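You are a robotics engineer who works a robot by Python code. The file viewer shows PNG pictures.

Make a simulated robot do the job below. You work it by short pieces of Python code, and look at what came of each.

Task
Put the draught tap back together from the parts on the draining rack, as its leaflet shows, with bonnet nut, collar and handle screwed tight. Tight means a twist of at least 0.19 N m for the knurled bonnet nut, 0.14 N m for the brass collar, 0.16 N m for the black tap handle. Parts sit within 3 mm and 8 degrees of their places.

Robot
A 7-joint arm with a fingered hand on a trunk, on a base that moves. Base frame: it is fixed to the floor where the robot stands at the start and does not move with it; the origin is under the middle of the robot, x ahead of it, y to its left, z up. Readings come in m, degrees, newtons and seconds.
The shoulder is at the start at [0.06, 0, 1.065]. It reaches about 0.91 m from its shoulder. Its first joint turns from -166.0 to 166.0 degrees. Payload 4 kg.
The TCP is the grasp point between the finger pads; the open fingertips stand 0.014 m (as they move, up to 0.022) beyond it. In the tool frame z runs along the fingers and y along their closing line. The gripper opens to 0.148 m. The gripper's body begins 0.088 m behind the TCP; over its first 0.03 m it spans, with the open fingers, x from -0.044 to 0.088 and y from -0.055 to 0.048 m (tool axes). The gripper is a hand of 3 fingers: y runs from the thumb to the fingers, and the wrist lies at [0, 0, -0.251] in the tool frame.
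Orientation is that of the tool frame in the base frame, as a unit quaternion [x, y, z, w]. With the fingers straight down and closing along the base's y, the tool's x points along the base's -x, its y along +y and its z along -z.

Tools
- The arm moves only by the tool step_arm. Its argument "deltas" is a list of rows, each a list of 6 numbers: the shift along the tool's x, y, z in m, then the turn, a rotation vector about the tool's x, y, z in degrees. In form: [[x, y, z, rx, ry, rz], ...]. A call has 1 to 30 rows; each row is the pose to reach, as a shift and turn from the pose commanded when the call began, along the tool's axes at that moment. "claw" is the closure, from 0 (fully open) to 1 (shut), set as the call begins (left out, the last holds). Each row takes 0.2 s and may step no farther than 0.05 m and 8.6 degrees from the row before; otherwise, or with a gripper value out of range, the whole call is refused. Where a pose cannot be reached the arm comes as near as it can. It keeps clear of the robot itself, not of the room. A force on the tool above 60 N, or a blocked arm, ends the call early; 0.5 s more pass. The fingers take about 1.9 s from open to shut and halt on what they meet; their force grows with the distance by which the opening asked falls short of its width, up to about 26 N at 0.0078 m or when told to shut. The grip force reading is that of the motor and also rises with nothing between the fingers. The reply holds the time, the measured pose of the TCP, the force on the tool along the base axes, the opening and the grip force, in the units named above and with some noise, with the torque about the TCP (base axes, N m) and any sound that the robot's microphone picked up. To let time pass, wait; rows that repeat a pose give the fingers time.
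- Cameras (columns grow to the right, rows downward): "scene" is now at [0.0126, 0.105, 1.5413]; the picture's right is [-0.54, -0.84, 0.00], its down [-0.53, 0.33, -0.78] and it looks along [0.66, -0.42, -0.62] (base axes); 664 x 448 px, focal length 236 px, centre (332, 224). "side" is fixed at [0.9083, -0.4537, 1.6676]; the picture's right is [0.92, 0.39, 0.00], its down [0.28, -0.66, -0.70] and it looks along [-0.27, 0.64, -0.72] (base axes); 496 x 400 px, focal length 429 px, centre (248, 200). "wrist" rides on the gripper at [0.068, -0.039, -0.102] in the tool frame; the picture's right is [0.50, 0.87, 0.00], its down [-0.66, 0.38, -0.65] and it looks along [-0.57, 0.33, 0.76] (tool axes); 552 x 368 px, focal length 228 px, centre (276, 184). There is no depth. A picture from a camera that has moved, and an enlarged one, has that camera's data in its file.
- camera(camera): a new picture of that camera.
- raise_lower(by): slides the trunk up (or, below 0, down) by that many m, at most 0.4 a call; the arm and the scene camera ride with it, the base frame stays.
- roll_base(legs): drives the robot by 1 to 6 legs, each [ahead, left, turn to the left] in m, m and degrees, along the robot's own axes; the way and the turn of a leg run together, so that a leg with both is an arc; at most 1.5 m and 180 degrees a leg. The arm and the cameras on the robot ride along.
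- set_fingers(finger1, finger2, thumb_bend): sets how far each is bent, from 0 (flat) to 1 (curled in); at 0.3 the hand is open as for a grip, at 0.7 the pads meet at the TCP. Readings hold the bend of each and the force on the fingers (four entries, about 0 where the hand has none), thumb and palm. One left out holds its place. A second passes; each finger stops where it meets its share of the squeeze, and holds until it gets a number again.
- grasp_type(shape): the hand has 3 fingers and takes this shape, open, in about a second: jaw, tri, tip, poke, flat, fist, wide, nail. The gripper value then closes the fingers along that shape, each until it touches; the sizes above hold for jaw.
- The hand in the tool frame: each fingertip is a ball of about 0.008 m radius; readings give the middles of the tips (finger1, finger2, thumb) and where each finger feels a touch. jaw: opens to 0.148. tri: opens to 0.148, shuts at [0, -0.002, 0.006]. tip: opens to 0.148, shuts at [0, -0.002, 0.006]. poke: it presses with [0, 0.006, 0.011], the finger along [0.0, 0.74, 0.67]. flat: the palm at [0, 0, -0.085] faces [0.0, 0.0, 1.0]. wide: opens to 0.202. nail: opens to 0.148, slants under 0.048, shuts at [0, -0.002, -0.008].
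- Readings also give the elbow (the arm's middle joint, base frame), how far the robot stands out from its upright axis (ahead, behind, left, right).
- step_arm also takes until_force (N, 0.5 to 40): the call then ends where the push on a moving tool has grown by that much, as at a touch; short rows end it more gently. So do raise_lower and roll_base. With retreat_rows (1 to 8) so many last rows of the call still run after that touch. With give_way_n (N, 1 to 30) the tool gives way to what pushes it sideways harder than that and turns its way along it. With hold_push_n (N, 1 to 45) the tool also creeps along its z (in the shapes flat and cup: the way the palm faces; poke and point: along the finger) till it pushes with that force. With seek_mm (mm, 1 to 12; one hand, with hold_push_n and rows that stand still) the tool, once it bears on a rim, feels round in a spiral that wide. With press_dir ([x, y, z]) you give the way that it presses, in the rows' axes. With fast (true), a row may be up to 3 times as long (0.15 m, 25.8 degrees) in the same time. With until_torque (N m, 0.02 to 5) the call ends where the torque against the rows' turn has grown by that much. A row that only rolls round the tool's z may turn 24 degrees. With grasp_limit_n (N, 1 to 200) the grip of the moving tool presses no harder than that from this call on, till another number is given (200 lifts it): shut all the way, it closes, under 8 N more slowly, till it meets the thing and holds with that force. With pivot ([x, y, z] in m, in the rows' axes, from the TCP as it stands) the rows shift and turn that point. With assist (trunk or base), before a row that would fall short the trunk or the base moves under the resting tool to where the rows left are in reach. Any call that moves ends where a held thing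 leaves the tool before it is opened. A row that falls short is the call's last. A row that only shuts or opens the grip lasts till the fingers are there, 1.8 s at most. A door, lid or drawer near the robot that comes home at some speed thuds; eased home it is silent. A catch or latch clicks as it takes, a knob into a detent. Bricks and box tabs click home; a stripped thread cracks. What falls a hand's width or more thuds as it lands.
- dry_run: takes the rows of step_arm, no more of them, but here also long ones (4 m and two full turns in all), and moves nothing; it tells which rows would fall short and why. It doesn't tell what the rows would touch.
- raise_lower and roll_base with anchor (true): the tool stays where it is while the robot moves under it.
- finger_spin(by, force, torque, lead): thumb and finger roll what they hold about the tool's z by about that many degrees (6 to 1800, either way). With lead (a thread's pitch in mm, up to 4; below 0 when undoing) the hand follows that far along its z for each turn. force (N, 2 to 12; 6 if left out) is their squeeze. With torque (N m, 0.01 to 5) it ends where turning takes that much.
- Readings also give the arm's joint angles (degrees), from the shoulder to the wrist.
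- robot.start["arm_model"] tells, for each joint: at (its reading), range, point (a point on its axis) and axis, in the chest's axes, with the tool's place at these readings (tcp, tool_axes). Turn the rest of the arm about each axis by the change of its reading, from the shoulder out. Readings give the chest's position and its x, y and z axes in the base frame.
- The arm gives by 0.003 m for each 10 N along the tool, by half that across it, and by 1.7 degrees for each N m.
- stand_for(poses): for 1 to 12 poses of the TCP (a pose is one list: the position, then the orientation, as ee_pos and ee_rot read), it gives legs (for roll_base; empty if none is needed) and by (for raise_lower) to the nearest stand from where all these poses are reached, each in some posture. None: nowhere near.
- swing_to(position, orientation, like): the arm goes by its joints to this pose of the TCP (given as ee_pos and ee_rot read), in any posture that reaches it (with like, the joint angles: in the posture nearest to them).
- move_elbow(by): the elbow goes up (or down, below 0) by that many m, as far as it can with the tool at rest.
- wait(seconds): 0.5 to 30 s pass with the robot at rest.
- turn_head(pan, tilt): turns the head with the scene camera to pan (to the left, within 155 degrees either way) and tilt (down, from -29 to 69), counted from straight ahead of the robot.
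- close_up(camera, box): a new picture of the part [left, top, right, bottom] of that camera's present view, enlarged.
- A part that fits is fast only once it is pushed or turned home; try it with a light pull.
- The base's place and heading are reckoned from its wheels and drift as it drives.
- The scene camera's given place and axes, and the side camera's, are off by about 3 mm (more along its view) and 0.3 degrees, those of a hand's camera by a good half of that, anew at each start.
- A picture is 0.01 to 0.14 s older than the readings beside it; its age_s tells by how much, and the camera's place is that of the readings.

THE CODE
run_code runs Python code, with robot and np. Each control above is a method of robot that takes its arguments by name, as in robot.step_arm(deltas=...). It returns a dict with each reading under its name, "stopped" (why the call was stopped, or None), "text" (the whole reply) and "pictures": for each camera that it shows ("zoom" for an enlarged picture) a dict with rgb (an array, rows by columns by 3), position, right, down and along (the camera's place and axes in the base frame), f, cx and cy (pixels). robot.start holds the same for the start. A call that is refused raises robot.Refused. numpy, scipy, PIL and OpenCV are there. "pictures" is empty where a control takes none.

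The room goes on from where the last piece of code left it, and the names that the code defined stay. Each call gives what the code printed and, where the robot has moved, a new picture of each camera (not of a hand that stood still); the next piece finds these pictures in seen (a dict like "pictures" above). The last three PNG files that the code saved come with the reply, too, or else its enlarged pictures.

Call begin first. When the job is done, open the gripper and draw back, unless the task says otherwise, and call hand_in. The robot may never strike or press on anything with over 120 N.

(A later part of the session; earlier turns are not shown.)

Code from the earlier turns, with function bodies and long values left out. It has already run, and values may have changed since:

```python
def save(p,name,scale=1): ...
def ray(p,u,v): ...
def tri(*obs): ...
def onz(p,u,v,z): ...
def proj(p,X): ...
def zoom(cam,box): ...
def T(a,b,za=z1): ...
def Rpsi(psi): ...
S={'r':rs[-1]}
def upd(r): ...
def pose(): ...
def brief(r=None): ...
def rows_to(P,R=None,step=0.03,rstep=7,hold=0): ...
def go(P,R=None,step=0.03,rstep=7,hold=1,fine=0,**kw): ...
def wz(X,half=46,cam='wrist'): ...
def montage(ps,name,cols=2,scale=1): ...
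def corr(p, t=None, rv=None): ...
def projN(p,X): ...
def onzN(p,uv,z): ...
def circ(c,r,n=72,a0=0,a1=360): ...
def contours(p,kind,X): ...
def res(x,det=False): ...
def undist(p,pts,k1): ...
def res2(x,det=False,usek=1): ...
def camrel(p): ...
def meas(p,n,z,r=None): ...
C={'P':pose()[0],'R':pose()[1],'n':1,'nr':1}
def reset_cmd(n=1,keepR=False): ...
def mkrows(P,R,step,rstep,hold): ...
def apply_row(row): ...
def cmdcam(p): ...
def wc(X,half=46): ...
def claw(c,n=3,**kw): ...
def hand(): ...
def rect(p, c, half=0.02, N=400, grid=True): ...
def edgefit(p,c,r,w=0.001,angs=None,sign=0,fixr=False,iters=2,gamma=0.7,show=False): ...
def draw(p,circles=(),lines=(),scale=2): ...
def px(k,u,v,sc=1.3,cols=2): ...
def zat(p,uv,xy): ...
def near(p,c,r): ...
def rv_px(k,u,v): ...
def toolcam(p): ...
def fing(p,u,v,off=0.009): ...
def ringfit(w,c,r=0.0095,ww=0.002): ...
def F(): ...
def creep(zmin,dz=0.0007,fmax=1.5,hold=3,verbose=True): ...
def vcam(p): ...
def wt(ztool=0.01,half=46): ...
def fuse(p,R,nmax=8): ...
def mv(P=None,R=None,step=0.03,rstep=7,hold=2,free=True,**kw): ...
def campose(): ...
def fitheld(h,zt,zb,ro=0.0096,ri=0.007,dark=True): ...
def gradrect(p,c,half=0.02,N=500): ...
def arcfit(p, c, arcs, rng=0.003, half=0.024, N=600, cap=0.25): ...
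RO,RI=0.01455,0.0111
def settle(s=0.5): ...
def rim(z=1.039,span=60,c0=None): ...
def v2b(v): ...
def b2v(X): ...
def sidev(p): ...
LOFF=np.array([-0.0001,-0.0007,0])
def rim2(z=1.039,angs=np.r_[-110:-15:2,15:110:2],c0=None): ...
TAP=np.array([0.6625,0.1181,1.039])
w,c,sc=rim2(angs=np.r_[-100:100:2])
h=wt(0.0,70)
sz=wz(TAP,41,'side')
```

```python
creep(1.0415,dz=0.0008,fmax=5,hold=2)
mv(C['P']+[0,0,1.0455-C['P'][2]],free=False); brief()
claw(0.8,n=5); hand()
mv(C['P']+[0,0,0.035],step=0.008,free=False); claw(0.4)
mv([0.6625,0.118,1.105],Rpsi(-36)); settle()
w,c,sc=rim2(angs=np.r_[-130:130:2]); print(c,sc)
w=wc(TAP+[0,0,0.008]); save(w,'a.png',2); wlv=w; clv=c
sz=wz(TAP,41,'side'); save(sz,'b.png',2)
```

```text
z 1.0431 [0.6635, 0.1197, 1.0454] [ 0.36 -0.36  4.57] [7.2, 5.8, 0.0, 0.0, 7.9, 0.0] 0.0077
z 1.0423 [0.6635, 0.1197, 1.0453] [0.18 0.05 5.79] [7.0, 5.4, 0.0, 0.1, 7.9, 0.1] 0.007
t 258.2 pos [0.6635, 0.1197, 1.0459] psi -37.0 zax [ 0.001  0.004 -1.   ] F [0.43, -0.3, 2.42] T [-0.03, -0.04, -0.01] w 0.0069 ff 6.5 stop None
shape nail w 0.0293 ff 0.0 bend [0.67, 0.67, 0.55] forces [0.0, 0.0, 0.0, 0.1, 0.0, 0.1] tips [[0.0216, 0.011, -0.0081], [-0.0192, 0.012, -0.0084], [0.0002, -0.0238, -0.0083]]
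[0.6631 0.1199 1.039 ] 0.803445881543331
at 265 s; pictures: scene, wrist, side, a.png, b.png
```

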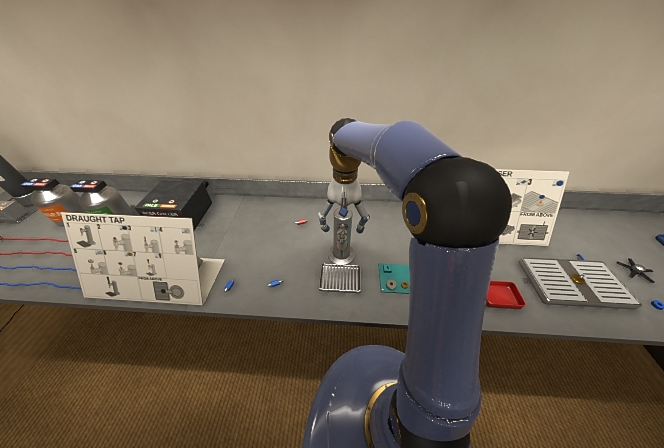

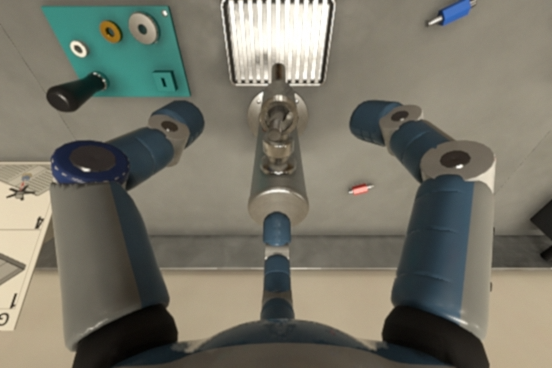

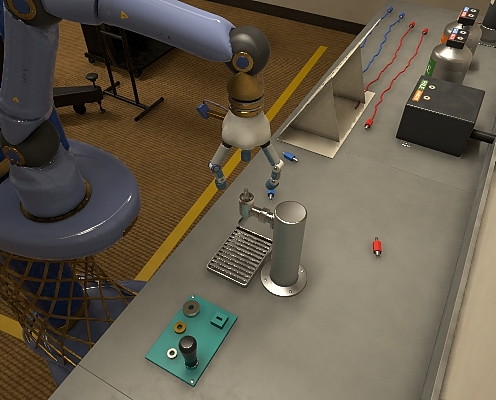

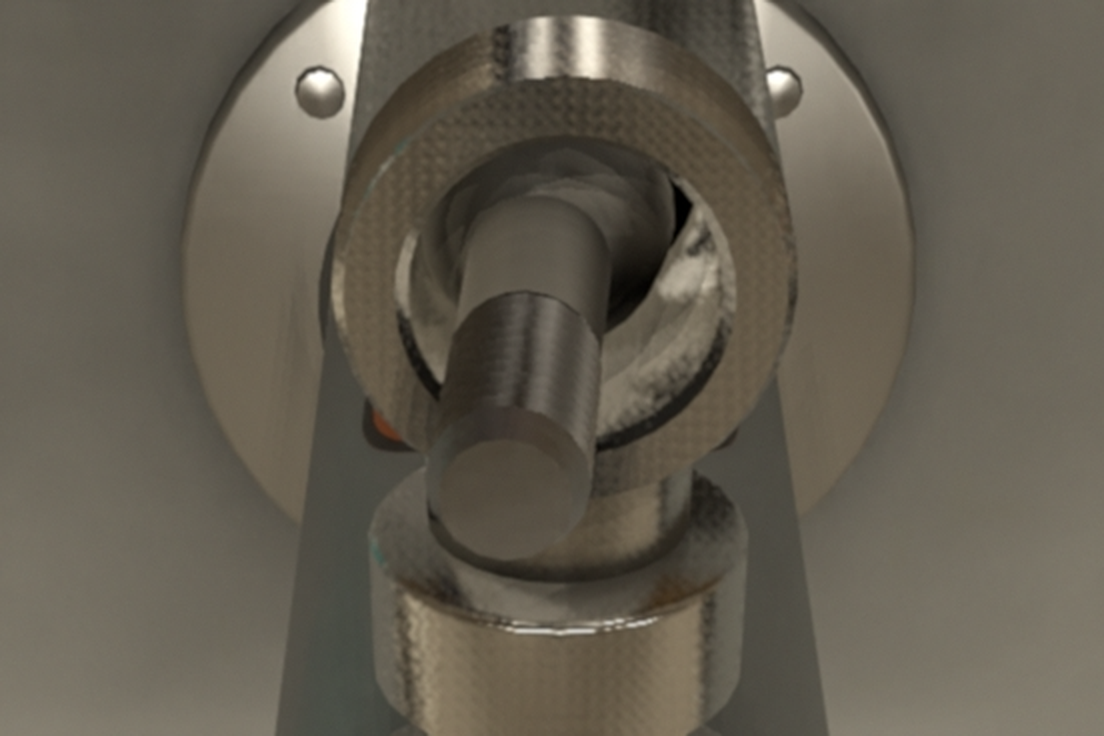

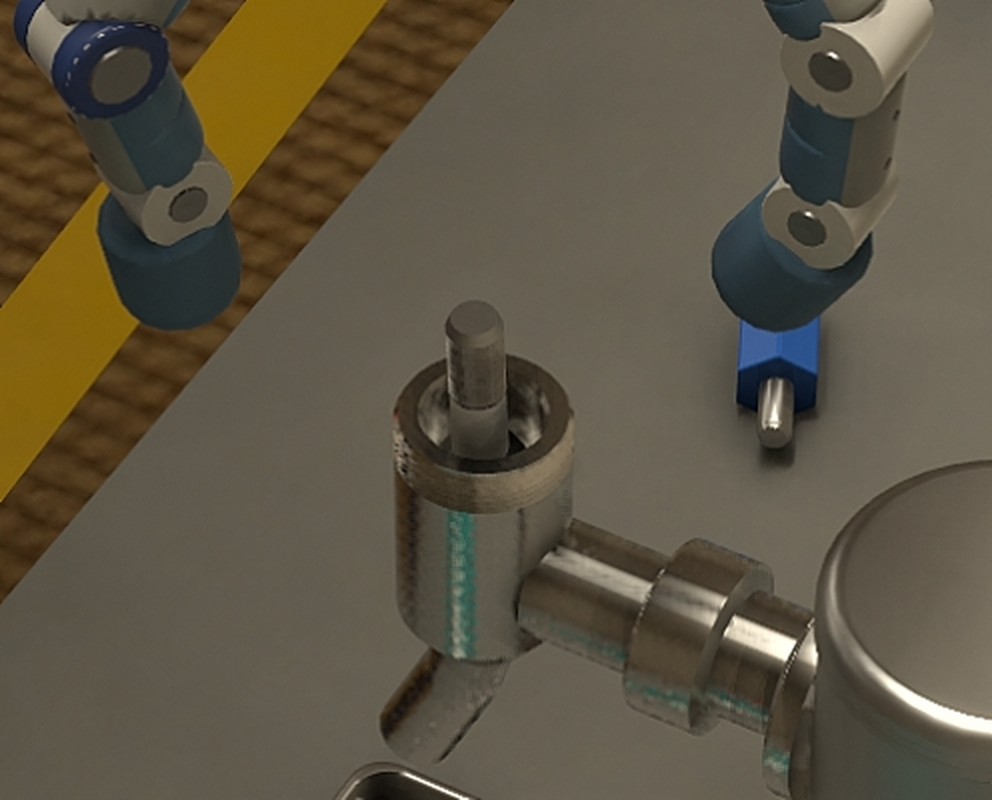

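```python
SOFF=onz(sz,484/2,413/2,1.039)-clv; print('side offset',SOFF)
def sidec(p):
    q=dict(p); q['position']=np.array(p['position'])-SOFF; return q
print('lever top',tri((wlv,510/2,500/2),(sidec(sz),474/2,323/2)), 'rim',clv)
WH=np.array([0.6215,-0.163,0.8368])
mv([0.64,0.0,1.11],Rpsi(-10))
upd(robot.grasp_type(shape='tip')); claw(0.8)
mv([WH[0],WH[1],1.0],Rpsi(29))
mv([WH[0],WH[1],0.95],Rpsi(29),step=0.02); settle(); brief()
w=wc(WH); f=edgefit(w,WH,0.0053,w=0.002,iters=3); print(f)
mv([f[0][0],f[0][1],0.90],Rpsi(29),step=0.01,until_force=2); brief()
mv([f[0][0],f[0][1],0.862],Rpsi(29),step=0.01,until_force=2); settle(); brief()
w=wc(WH,60); f=edgefit(w,f[0],0.0053,w=0.002,iters=3); print(f,C['P'])
save(w,'a.png',1.5)
```

```text
side offset [-0.0012 -0.0055  0.    ]
lever top (array([0.6632, 0.1162, 1.064 ]), [0.00026785103220207916, 0.00026785103220213673]) rim [0.6631 0.1199 1.039 ]
t 273.9 pos [0.6215, -0.1615, 0.9507] psi 29.1 zax [-0.001 -0.004 -1.   ] F [0.05, -0.16, 0.02] T [0.0, -0.02, 0.0] w 0.0292 ff 0.0 stop None
(array([ 0.6216, -0.1638,  0.8368]), np.float64(0.005298096295731258), 0.9555555555555556)
t 276.6 pos [0.6207, -0.1636, 0.8999] psi 29.1 zax [-0.001 -0.004 -1.   ] F [-0.27, -0.04, -0.23] T [-0.01, 0.0, 0.03] w 0.0292 ff 0.0 stop None
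t 279.2 pos [0.6205, -0.1659, 0.8616] psi 29.1 zax [-0.001 -0.004 -1.   ] F [-0.38, -0.06, -0.2] T [0.04, -0.01, 0.01] w 0.0292 ff 0.1 stop None
(array([ 0.6203, -0.1647,  0.8368]), np.float64(0.005323558345972737), 0.32222222222222224) [ 0.6214 -0.1641  0.8619]
at 279 s; pictures: scene, wrist, side, a.png
```

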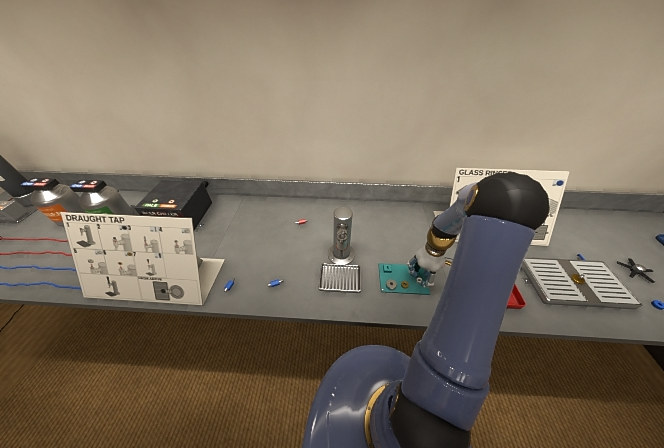

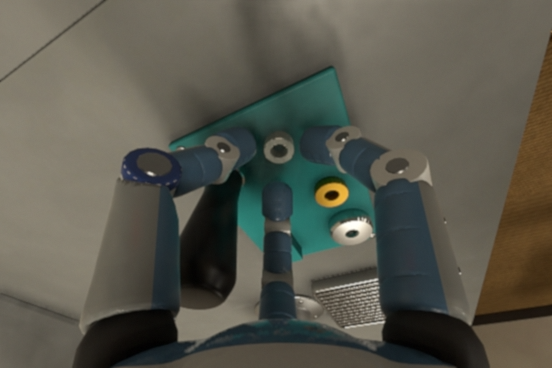

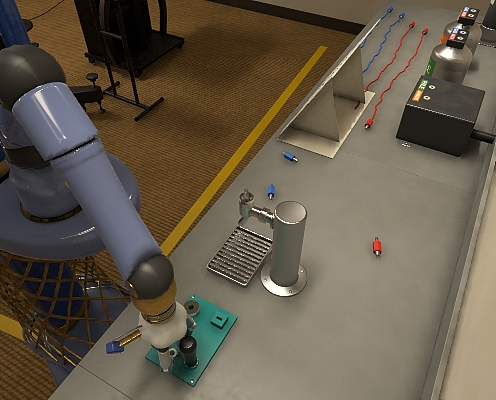

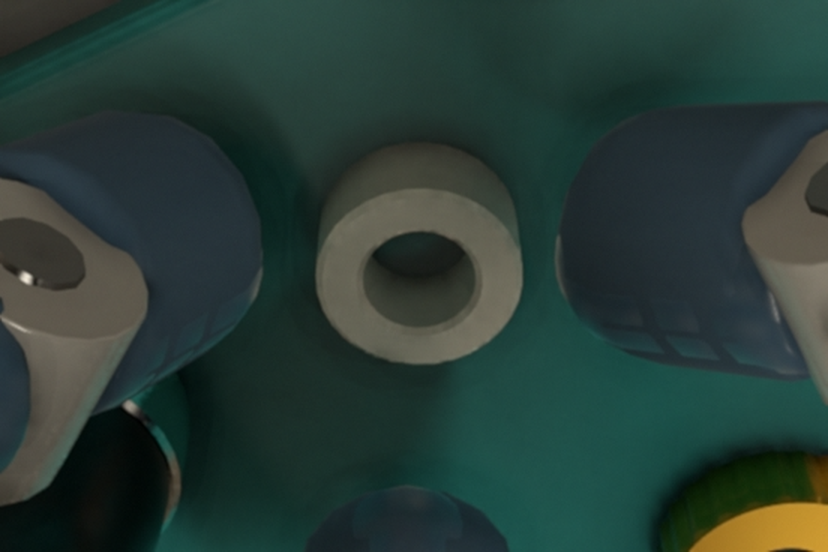

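```python
a=onz(w,419/1.5,277/1.5,0.8368); print(a)
mv([a[0],a[1],0.849],step=0.004,until_force=2)
creep(0.8442,dz=0.0012,fmax=1.0,hold=2)
claw(1.0,n=7,grasp_limit_n=2); hand(); brief(); print(S['r'].get('touch'))
mv(C['P']+[-0.021,0.003,0],step=0.003,free=False); hand(); brief()
claw(0.8,n=4)
mv(C['P']+[0,0,0.03],step=0.008); mv(C['P']+[-0.01,0,0.075],step=0.02); settle()
WH=np.array([0.6005,-0.160,0.8368]); w=wc(WH); f=edgefit(w,WH,0.0053,w=0.002,iters=3); print(f); save(w,'a.png',1.5)
```

```text
[ 0.6215 -0.1606  0.8368]
z 0.8478 [0.6228, -0.1619, 0.8478] [0.5  0.49 0.03] [0.0, 0.0, 0.0, 0.0, 0.1, 0.0] 0.0292
z 0.8467 [0.6214, -0.161, 0.8472] [ 0.5  -0.03  0.01] [0.1, 0.0, 0.0, 0.1, 0.0, 0.0] 0.0292
z 0.8455 [0.6214, -0.161, 0.847] [-0.12 -0.13 -0.23] [0.1, 0.0, 0.0, 0.1, 0.1, 0.0] 0.0292
z 0.8443 [0.6214, -0.1615, 0.8441] [-0.2  -0.22  0.14] [0.0, 0.0, 0.0, 0.0, 0.0, 0.0] 0.0292
z 0.8442 [0.6215, -0.1615, 0.8441] [-0.26 -0.13 -0.11] [0.0, 0.1, 0.1, 0.0, 0.0, 0.0] 0.0292
shape tip w 0.013 ff 2.0 bend [0.65, 0.66, 0.67] forces [3.4, 1.4, 0.0, 0.1, 3.1, 0.0] tips [[0.0141, 0.0092, 0.006], [-0.0138, 0.0088, 0.0058], [0.0001, -0.0152, 0.007]]
t 286.1 pos [0.6215, -0.1615, 0.8442] psi 29.1 zax [-0.001 -0.004 -1.   ] F [-0.04, 0.07, 0.38] T [-0.02, -0.01, 0.02] w 0.013 ff 2.0 stop None
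[[0.0094, 0.0049, 0.0059], [-0.0077, 0.0049, 0.0059], [0.0005, -0.0099, 0.0072]]
shape tip w 0.013 ff 2.0 bend [0.65, 0.66, 0.67] forces [3.4, 1.4, 0.0, 0.0, 3.2, 0.1] tips [[0.0141, 0.0092, 0.006], [-0.0138, 0.0088, 0.0058], [0.0001, -0.0152, 0.007]]
t 288.2 pos [0.6009, -0.1585, 0.8444] psi 29.1 zax [-0.001 -0.004 -1.   ] F [-0.5, 0.2, 1.34] T [-0.01, 0.01, 0.0] w 0.013 ff 2.0 stop None
(array([ 0.5999, -0.1575,  0.8368]), np.float64(0.00530587750397299), 0.9777777777777777)
at 293 s; pictures: scene, wrist, side, a.png
```

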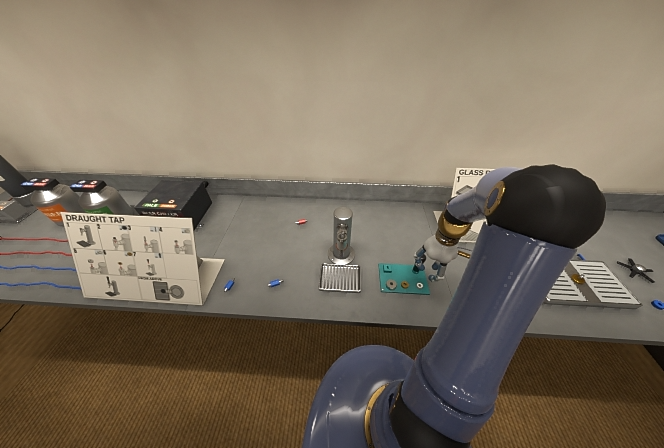

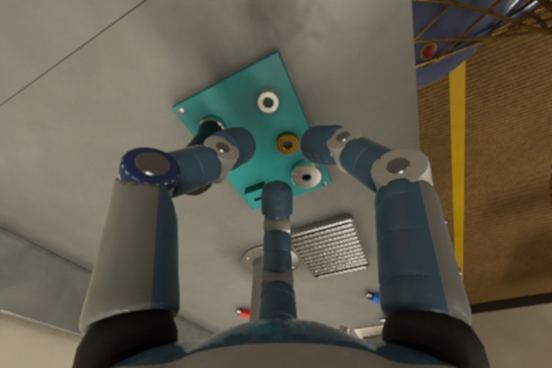

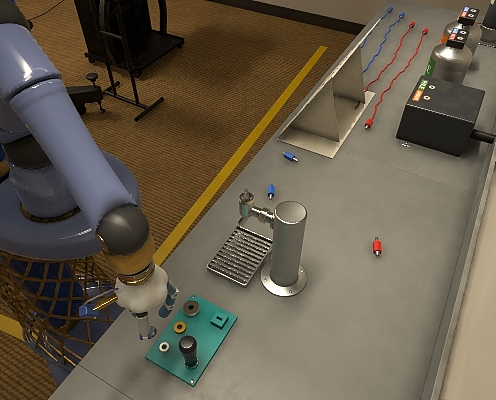

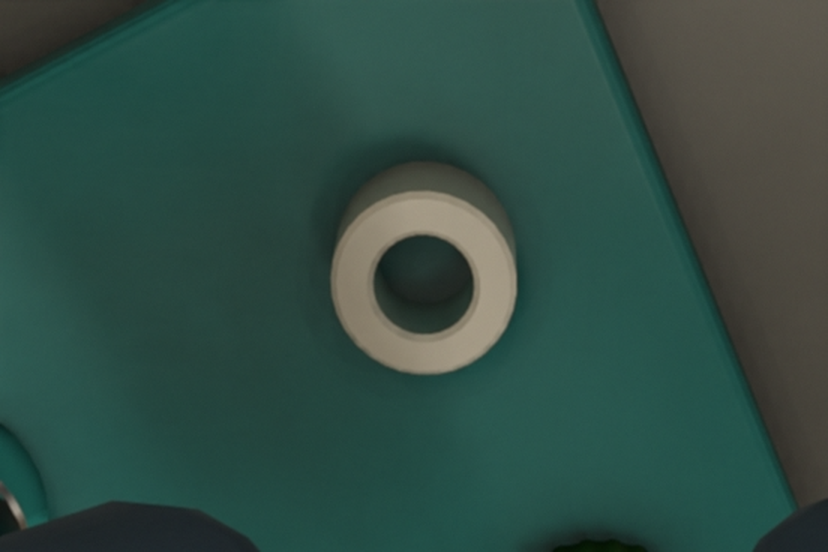

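```python
WH=f[0].copy()
mv([0.59,-0.1575,0.99],Rpsi(15))
upd(robot.grasp_type(shape='nail')); claw(0.815); hand()
mv([WH[0],WH[1],0.92],Rpsi(15),step=0.015)
mv([WH[0],WH[1],0.85],Rpsi(15),step=0.01,until_force=2); settle(); brief()
w=wc(WH,60); c,sc=arcfit(w,WH,[(0.0096,0,np.arange(0,360,4)),(0.0053,0,np.arange(-80,80,4))]); print(c,sc,C['P'])
save({'rgb':draw(w,[(c,0.0096,(255,0,0)),(c,0.0053,(0,255,0))])},'a.png')
mv([c[0],c[1],0.833],step=0.003,until_force=2); brief()
creep(0.824,dz=0.001,fmax=1.5,hold=2)
print(S['r'].get('touch'))
h=wt(-0.004,70); save(h,'b.png',1.5)
```

```text
shape nail w 0.0288 ff 0.1 bend [0.68, 0.67, 0.56] forces [0.1, 0.1, 0.0, 0.1, 0.0, 0.1] tips [[0.0187, 0.0114, -0.008], [-0.0193, 0.0109, -0.0085], [0.0003, -0.0225, -0.0079]]
t 303.8 pos [0.6006, -0.1581, 0.8498] psi 14.8 zax [ 0.004  0.001 -1.   ] F [0.19, -0.06, -0.06] T [-0.01, -0.02, -0.01] w 0.0288 ff 0.2 stop None
[ 0.5997 -0.1578  0.8368] 0.9839896804475781 [ 0.6    -0.1576  0.85  ]
t 305.6 pos [0.6003, -0.159, 0.8331] psi 14.8 zax [ 0.004  0.001 -1.   ] F [0.29, -0.31, -0.16] T [-0.02, -0.01, -0.01] w 0.0288 ff 0.0 stop None
z 0.8320 [0.6004, -0.159, 0.8328] [-0.07  0.05 -0.07] [0.0, 0.1, 0.1, 0.0, 0.0, 0.0] 0.0288
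z 0.8310 [0.6006, -0.1581, 0.8314] [-0.08  0.13 -0.34] [0.1, 0.0, 0.0, 0.0, 0.0, 0.1] 0.0288
z 0.8300 [0.5999, -0.1593, 0.8298] [-0.31 -0.31 -0.25] [0.1, 0.0, 0.1, 0.0, 0.1, 0.1] 0.0288
z 0.8290 [0.6008, -0.1585, 0.8289] [ 0.3  -0.16  0.07] [0.0, 0.1, 0.1, 0.0, 0.0, 0.0] 0.0288
z 0.8280 [0.5999, -0.1573, 0.8272] [ 0.34 -0.01  1.07] [0.0, 0.6, 0.0, 0.0, 0.9, 0.0] 0.0288
z 0.8270 [0.5999, -0.1578, 0.827] [0.28 0.38 3.2 ] [0.8, 1.3, 0.0, 0.1, 0.9, 0.0] 0.0287
[[0.0184, 0.0081, -0.0001], [-0.0164, 0.0093, -0.0009], [0.0, -0.0211, 0.0001]]
at 310 s; pictures: scene, wrist, side, a.png, b.png
```

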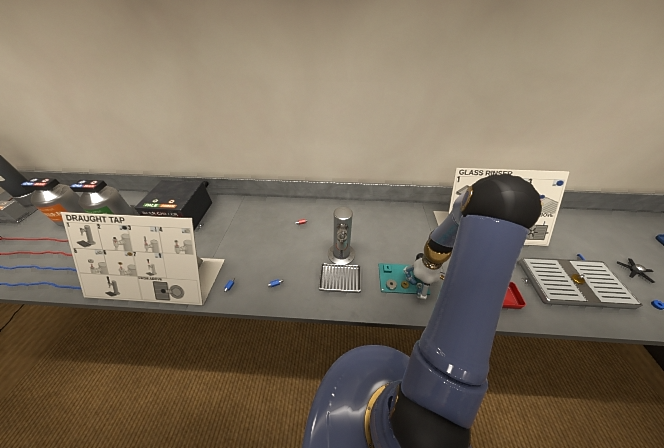

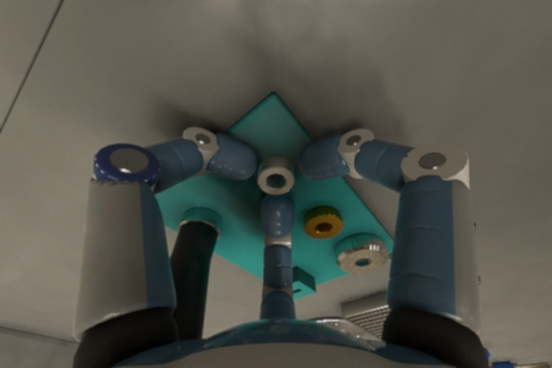

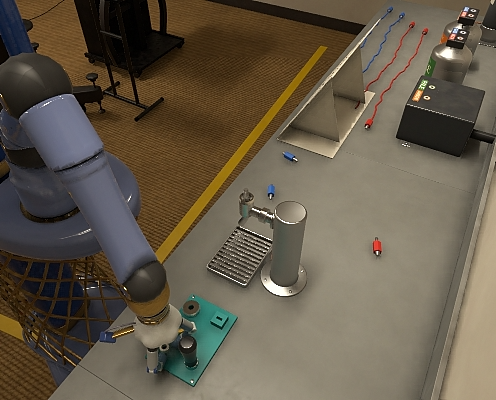

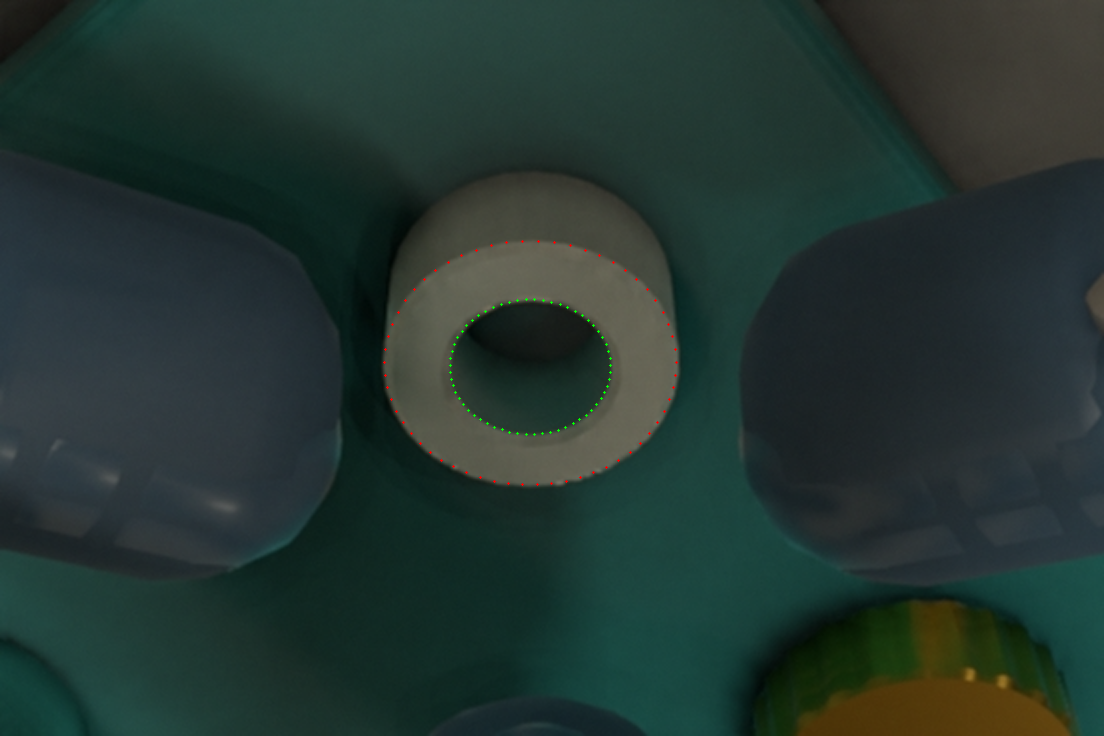

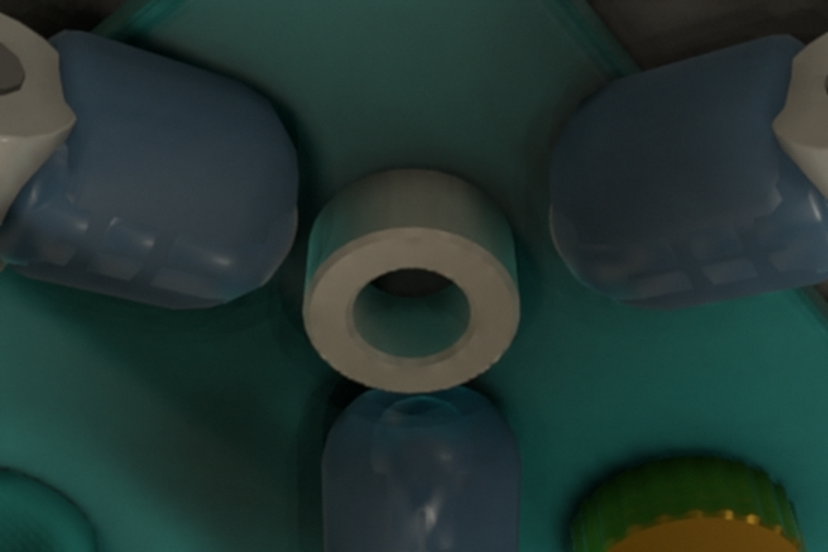

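```python
r=claw(1.0,n=8,grasp_limit_n=5); hand(); brief(); print(r.get('touch'))
h1=wt(-0.004,60)
mv(C['P']+[0,0,0.009],step=0.003); hand(); brief(); print(S['r'].get('touch'))
h2=wt(-0.004,60)
upd(robot.wait(seconds=4)); 
mv(C['P']+[0,0,0.01],step=0.005); hand(); print(S['r'].get('touch'))
h3=wt(-0.004,60)
montage([h1,h2,h3],'a.png',2,1.3)
```

```text
shape nail w 0.0166 ff 5.3 bend [0.72, 0.72, 0.59] forces [3.7, 3.9, 0.0, 0.1, 4.3, 0.0] tips [[0.0134, 0.0068, -0.0089], [-0.0125, 0.0086, -0.0094], [0.0006, -0.0163, -0.0096]]
t 311.7 pos [0.6003, -0.1581, 0.8277] psi 14.8 zax [ 0.004  0.001 -1.   ] F [-0.11, -0.07, 2.1] T [-0.01, 0.0, -0.01] w 0.0166 ff 5.3 stop None
[[0.0091, 0.005, -0.0075], [-0.0086, 0.0042, -0.0084], [-0.0016, -0.0112, -0.0083]]
shape nail w 0.0165 ff 4.6 bend [0.72, 0.72, 0.59] forces [2.9, 3.9, 0.0, 0.0, 3.7, 0.0] tips [[0.0134, 0.0068, -0.0089], [-0.0125, 0.0086, -0.0094], [0.0006, -0.0163, -0.0096]]
t 312.8 pos [0.6003, -0.1601, 0.8375] psi 14.8 zax [ 0.004  0.001 -1.   ] F [-0.49, 0.22, 0.09] T [0.01, -0.01, 0.04] w 0.0165 ff 4.6 stop None
[[0.0082, 0.0032, -0.009], [-0.0085, 0.0039, -0.0093], [-0.0013, -0.01, -0.0092]]
shape nail w 0.0171 ff 5.0 bend [0.72, 0.72, 0.59] forces [3.0, 4.0, 0.0, 0.0, 4.3, 0.0] tips [[0.0131, 0.0065, -0.0093], [-0.013, 0.0071, -0.0083], [0.0006, -0.0163, -0.0096]]
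[[0.0074, 0.0041, -0.009], [-0.009, 0.0029, -0.0086], [-0.0014, -0.0111, -0.0092]]
at 318 s; pictures: scene, wrist, side, a.png
```

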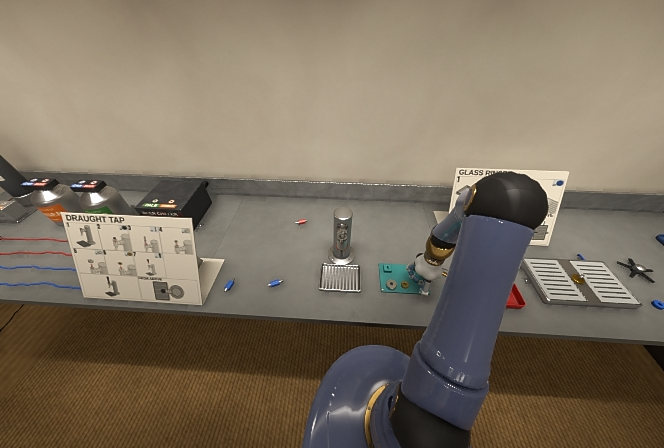

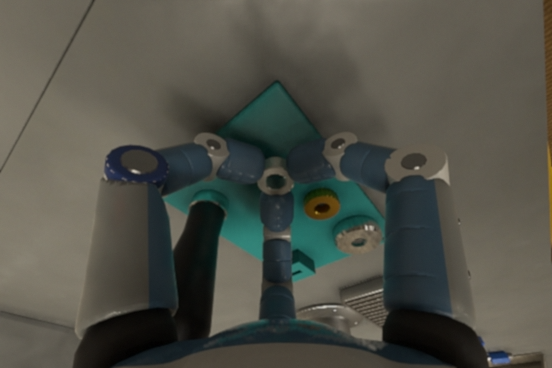

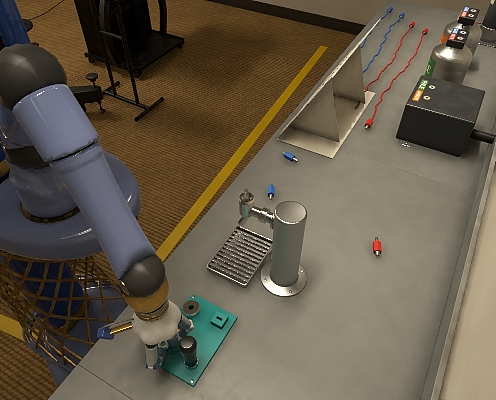

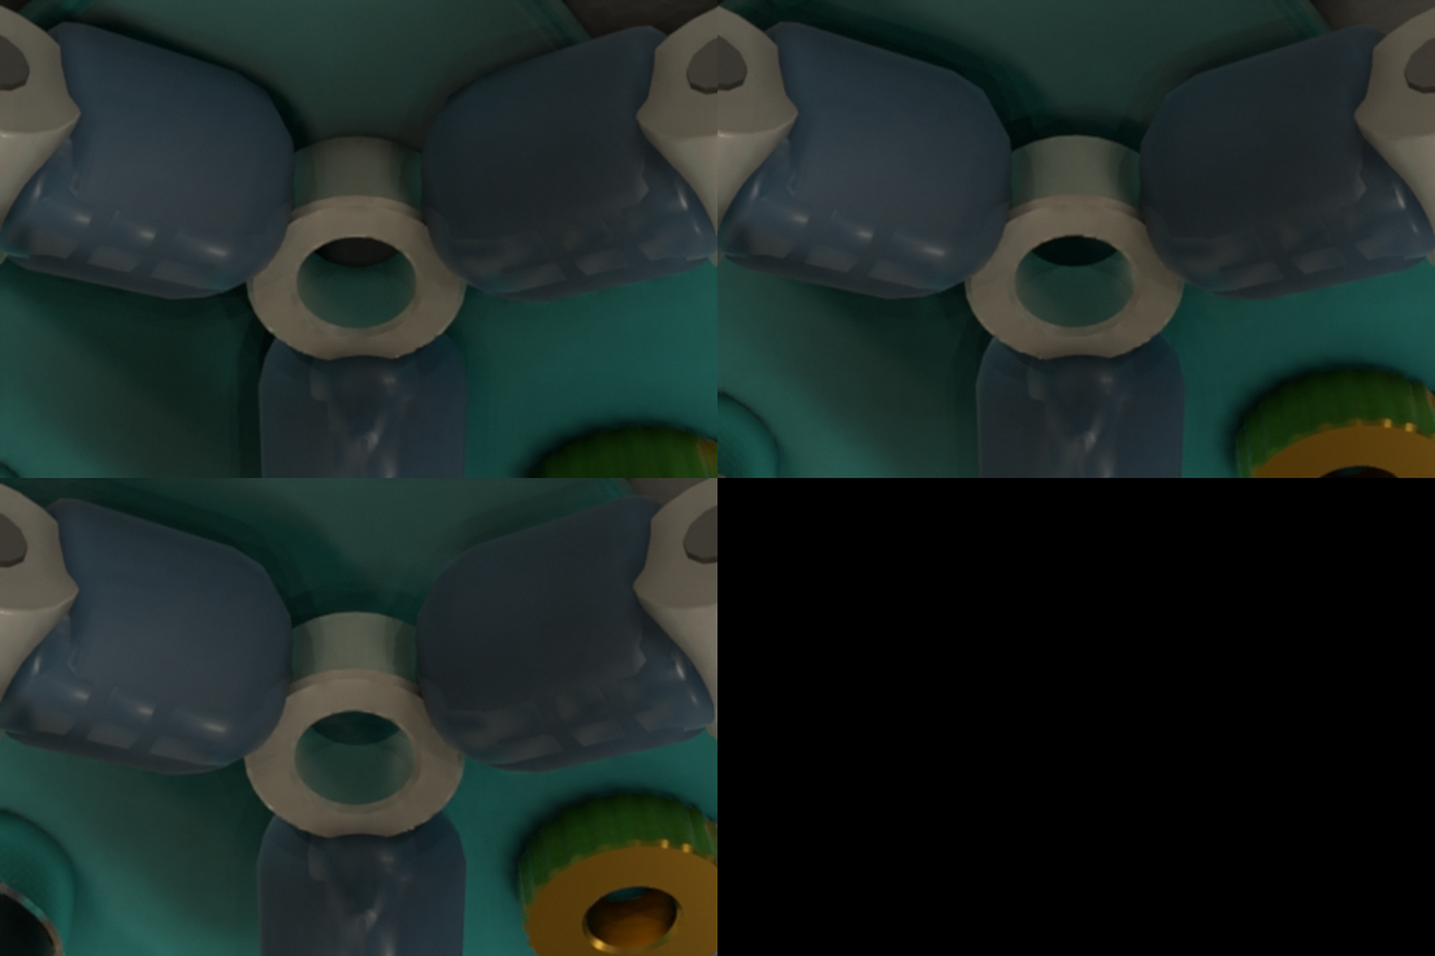

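```python
mv([0.598,-0.158,0.97],step=0.01); hand()
mv([0.62,-0.10,1.10],Rpsi(-36),step=0.012,rstep=4)
mv([0.6627,0.115,1.10],Rpsi(-36),step=0.012); settle(); hand()
h=wt(-0.005)
cw,sc=arcfit(h,[0,0,0.0095],[(0.0053,0,np.arange(0,360,4))]); print(cw*1000,sc)
mv([0.6627,0.115,1.085],Rpsi(-36),step=0.005); settle()
w=wc(TAP+[0,0,0.015]); c,sc=arcfit(w,TAP,[(RO,0,np.r_[-90:90:2]),(RI,0,np.r_[-90:90:2])]); print(c,sc,C['P'])
sz=wz(TAP+[0,0,0.02],41,'side')
save({'rgb':draw(h,[(cw,0.0053,(255,0,0)),(cw,0.0096,(255,0,0)),(cw-[0,0,0.0085],0.0096,(0,255,0))],scale=1)},'a.png',1.3)
save({'rgb':draw(w,[(c,RO,(255,0,0)),(c,RI,(0,255,0))])},'b.png'); save(sz,'c.png',2)
```

```text
shape nail w 0.0173 ff 4.8 bend [0.72, 0.72, 0.59] forces [2.9, 4.0, 0.0, 0.1, 4.3, 0.0] tips [[0.0131, 0.0065, -0.0093], [-0.013, 0.0071, -0.0083], [0.0006, -0.0163, -0.0096]]
shape nail w 0.0166 ff 5.0 bend [0.72, 0.71, 0.59] forces [2.6, 4.4, 0.0, 0.0, 4.6, 0.0] tips [[0.0131, 0.0065, -0.0093], [-0.0141, 0.0065, -0.0078], [0.0006, -0.0163, -0.0096]]
[0.56 0.16 9.5 ] 0.850810855953083
[0.6616 0.1187 1.039 ] 0.8240305408964108 [0.6629 0.115  1.0851]
at 331 s; pictures: scene, wrist, side, a.png, b.png, c.png
```

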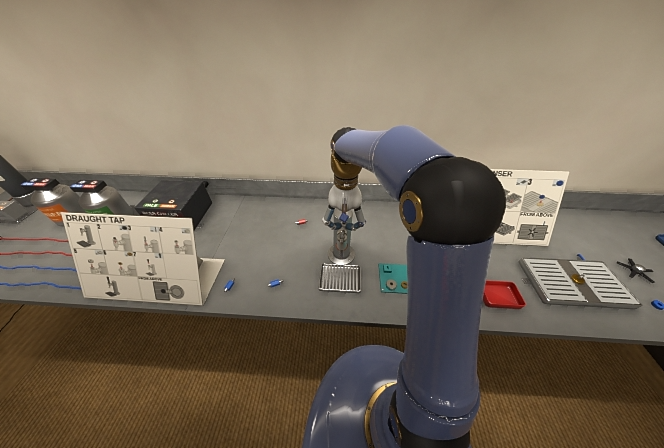

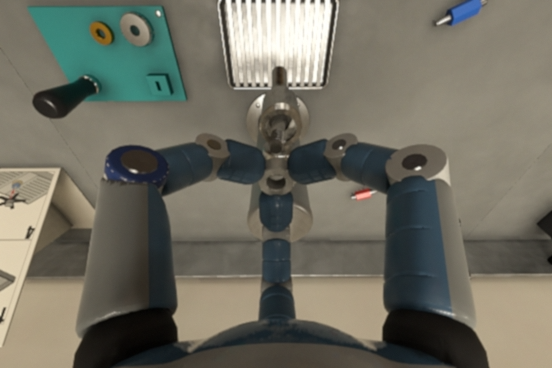

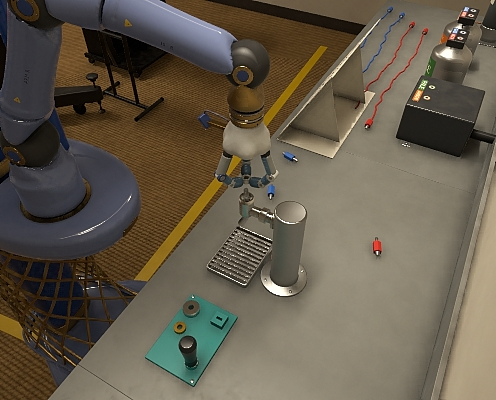

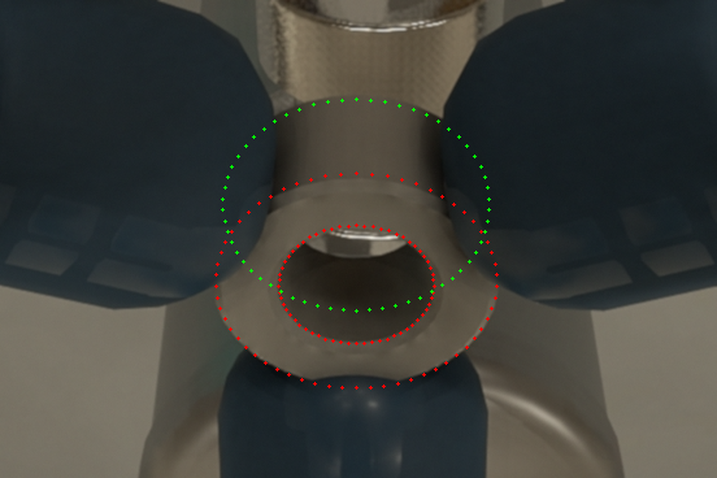

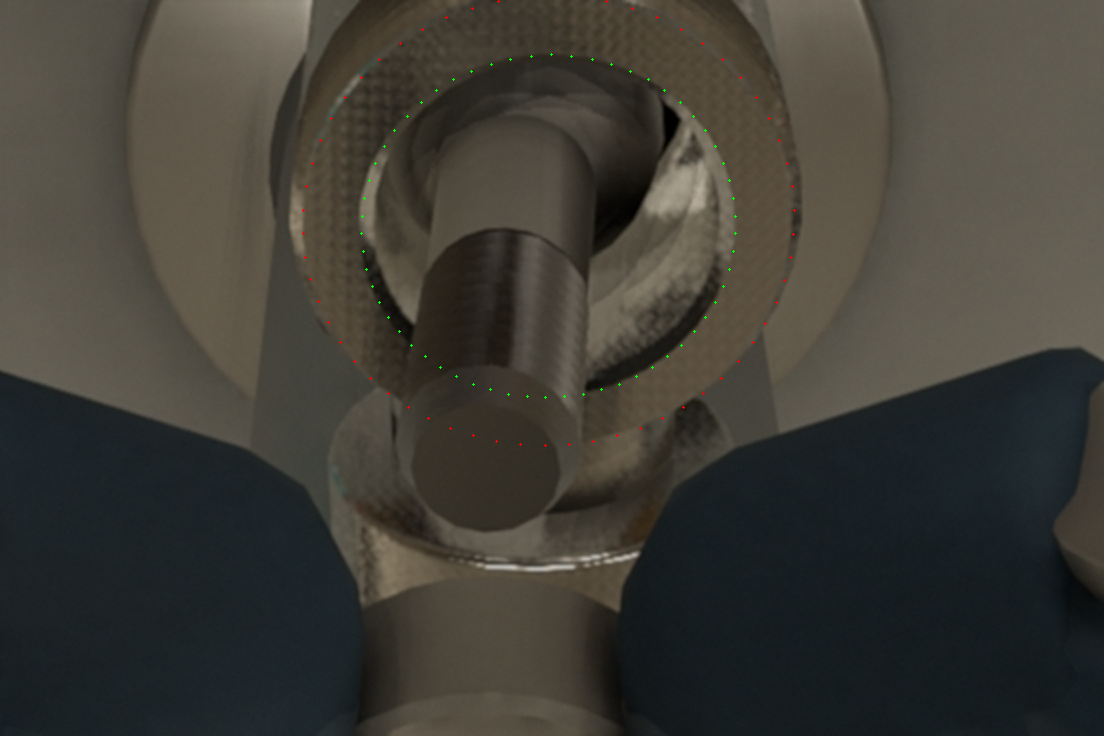

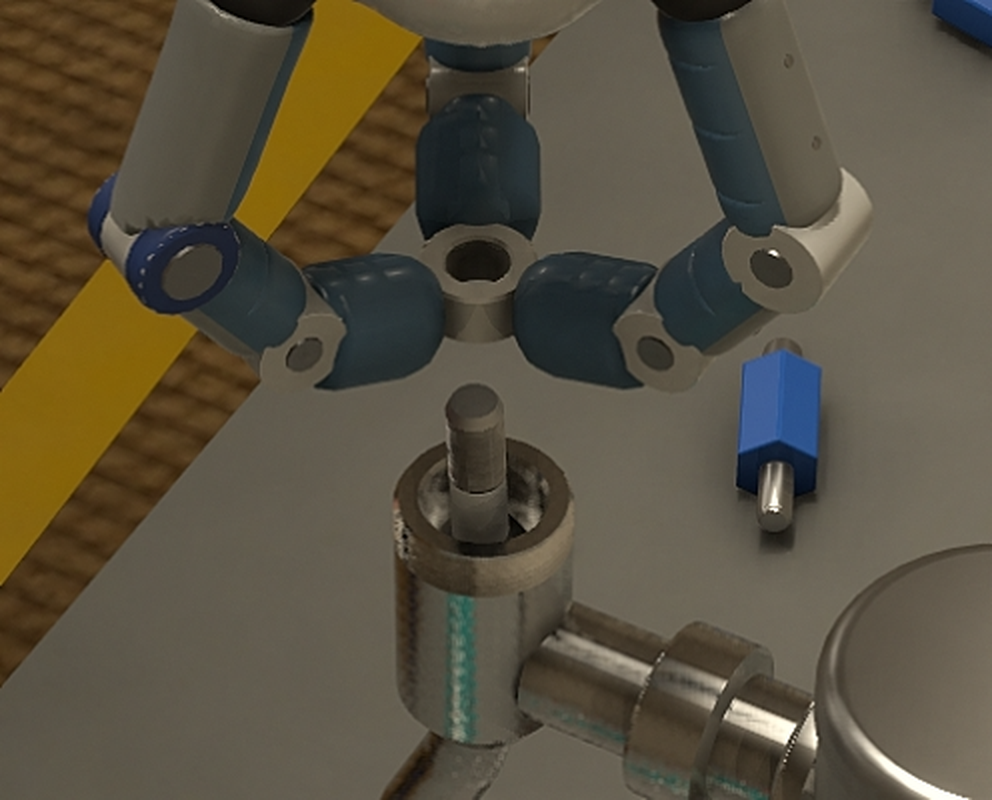

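```python
lt=onz(w,486/2,466/2,1.0635); print(lt, C['P']+v2b([0.0004,0.0001,0]))
mv(C['P']+[-0.0007,-0.0002,-0.018],step=0.004,free=False); settle()
h=wt(-0.003); sz=wz(TAP+[0,0,0.02],41,'side')
save(h,'a.png',1.5); save(sz,'b.png',2)
```

```text
[0.662  0.1149 1.0635] [0.6632 0.1149 1.0851]
at 333 s; pictures: scene, wrist, side, a.png, b.png
```

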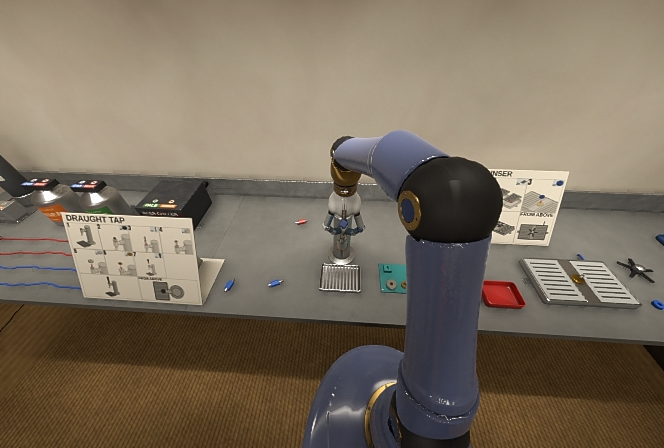

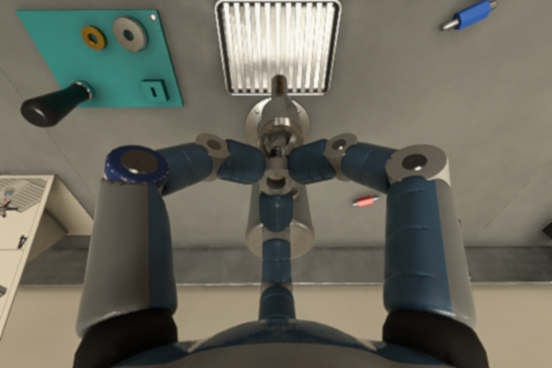

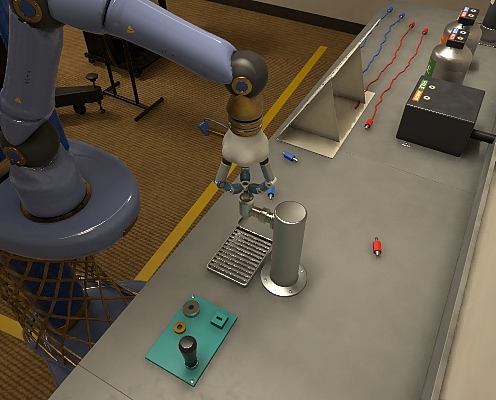

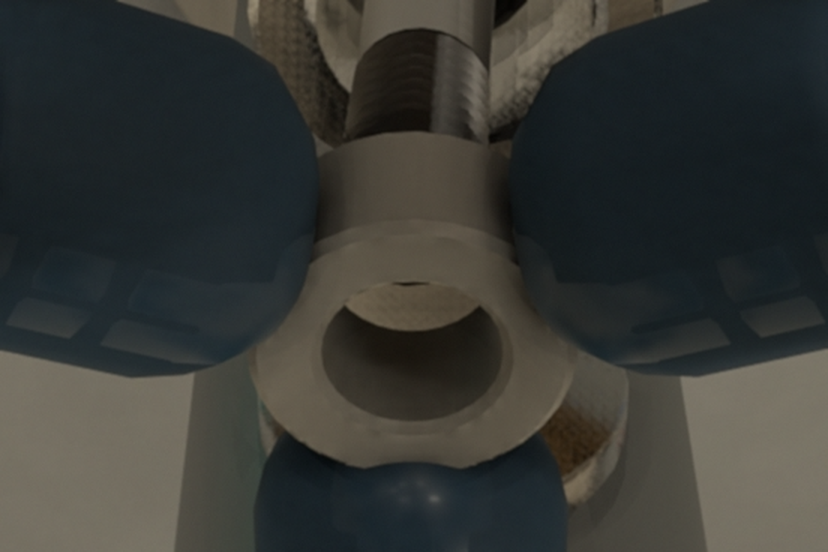

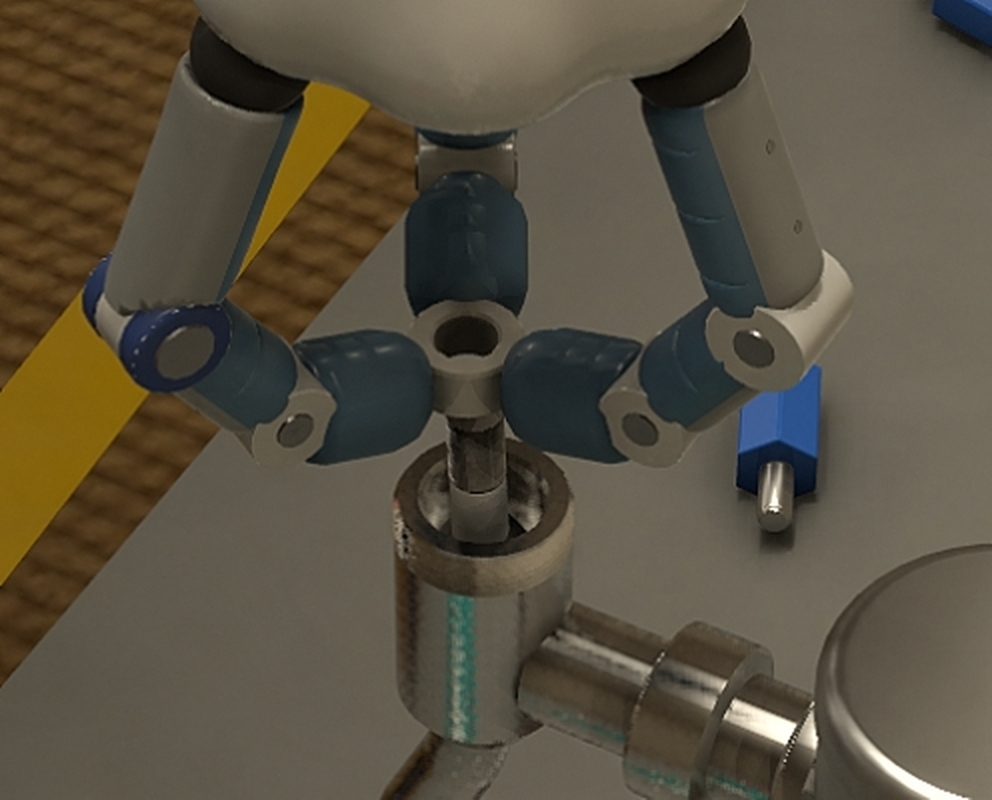

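```python
mv(C['P']+[0.0008,0.0001,-0.002],free=False); settle()
sz=wz(TAP+[0,0,0.02],41,'side'); h=wt(-0.003)
creep(1.056,dz=0.001,fmax=1.0,hold=2)
h2=wt(-0.003); sz2=wz(TAP+[0,0,0.02],41,'side')
montage([h,sz,h2,sz2],'a.png',2,1.3)
```

```text
z 1.0641 [0.6614, 0.1148, 1.0653] [ 0.14  0.02 -0.09] [2.5, 4.0, 0.0, 0.0, 4.4, 0.0] 0.0165
z 1.0631 [0.6627, 0.1155, 1.0635] [0.06 0.02 0.04] [2.5, 4.0, 0.1, 0.1, 4.4, 0.0] 0.0165
z 1.0621 [0.6628, 0.1157, 1.0631] [ 0.26 -0.05 -0.27] [2.7, 4.6, 0.0, 0.0, 4.6, 0.1] 0.0165
z 1.0611 [0.6632, 0.1153, 1.0622] [0.09 0.11 0.23] [2.7, 4.6, 0.0, 0.0, 4.8, 0.0] 0.0165
z 1.0601 [0.6642, 0.1159, 1.0607] [ 0.28 -0.09 -0.15] [2.7, 4.6, 0.1, 0.1, 4.7, 0.0] 0.0165
z 1.0591 [0.6631, 0.1156, 1.0606] [-0.09 -0.45 -0.14] [2.8, 4.6, 0.1, 0.1, 4.6, 0.0] 0.0165
z 1.0581 [0.6629, 0.116, 1.0597] [ 0.14 -0.08  0.01] [2.8, 4.6, 0.0, 0.0, 4.6, 0.0] 0.0165
z 1.0571 [0.6627, 0.1159, 1.0579] [-0.08  0.02  0.1 ] [2.8, 4.6, 0.0, 0.0, 4.6, 0.0] 0.0165
z 1.0561 [0.6616, 0.1155, 1.0572] [ 0.33  0.26 -0.42] [2.8, 4.6, 0.0, 0.0, 4.5, 0.0] 0.0165
z 1.0560 [0.6618, 0.1155, 1.0572] [-0.23 -0.29  0.39] [2.7, 4.6, 0.0, 0.1, 4.5, 0.1] 0.0165
at 341 s; pictures: scene, wrist, side, a.png
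```

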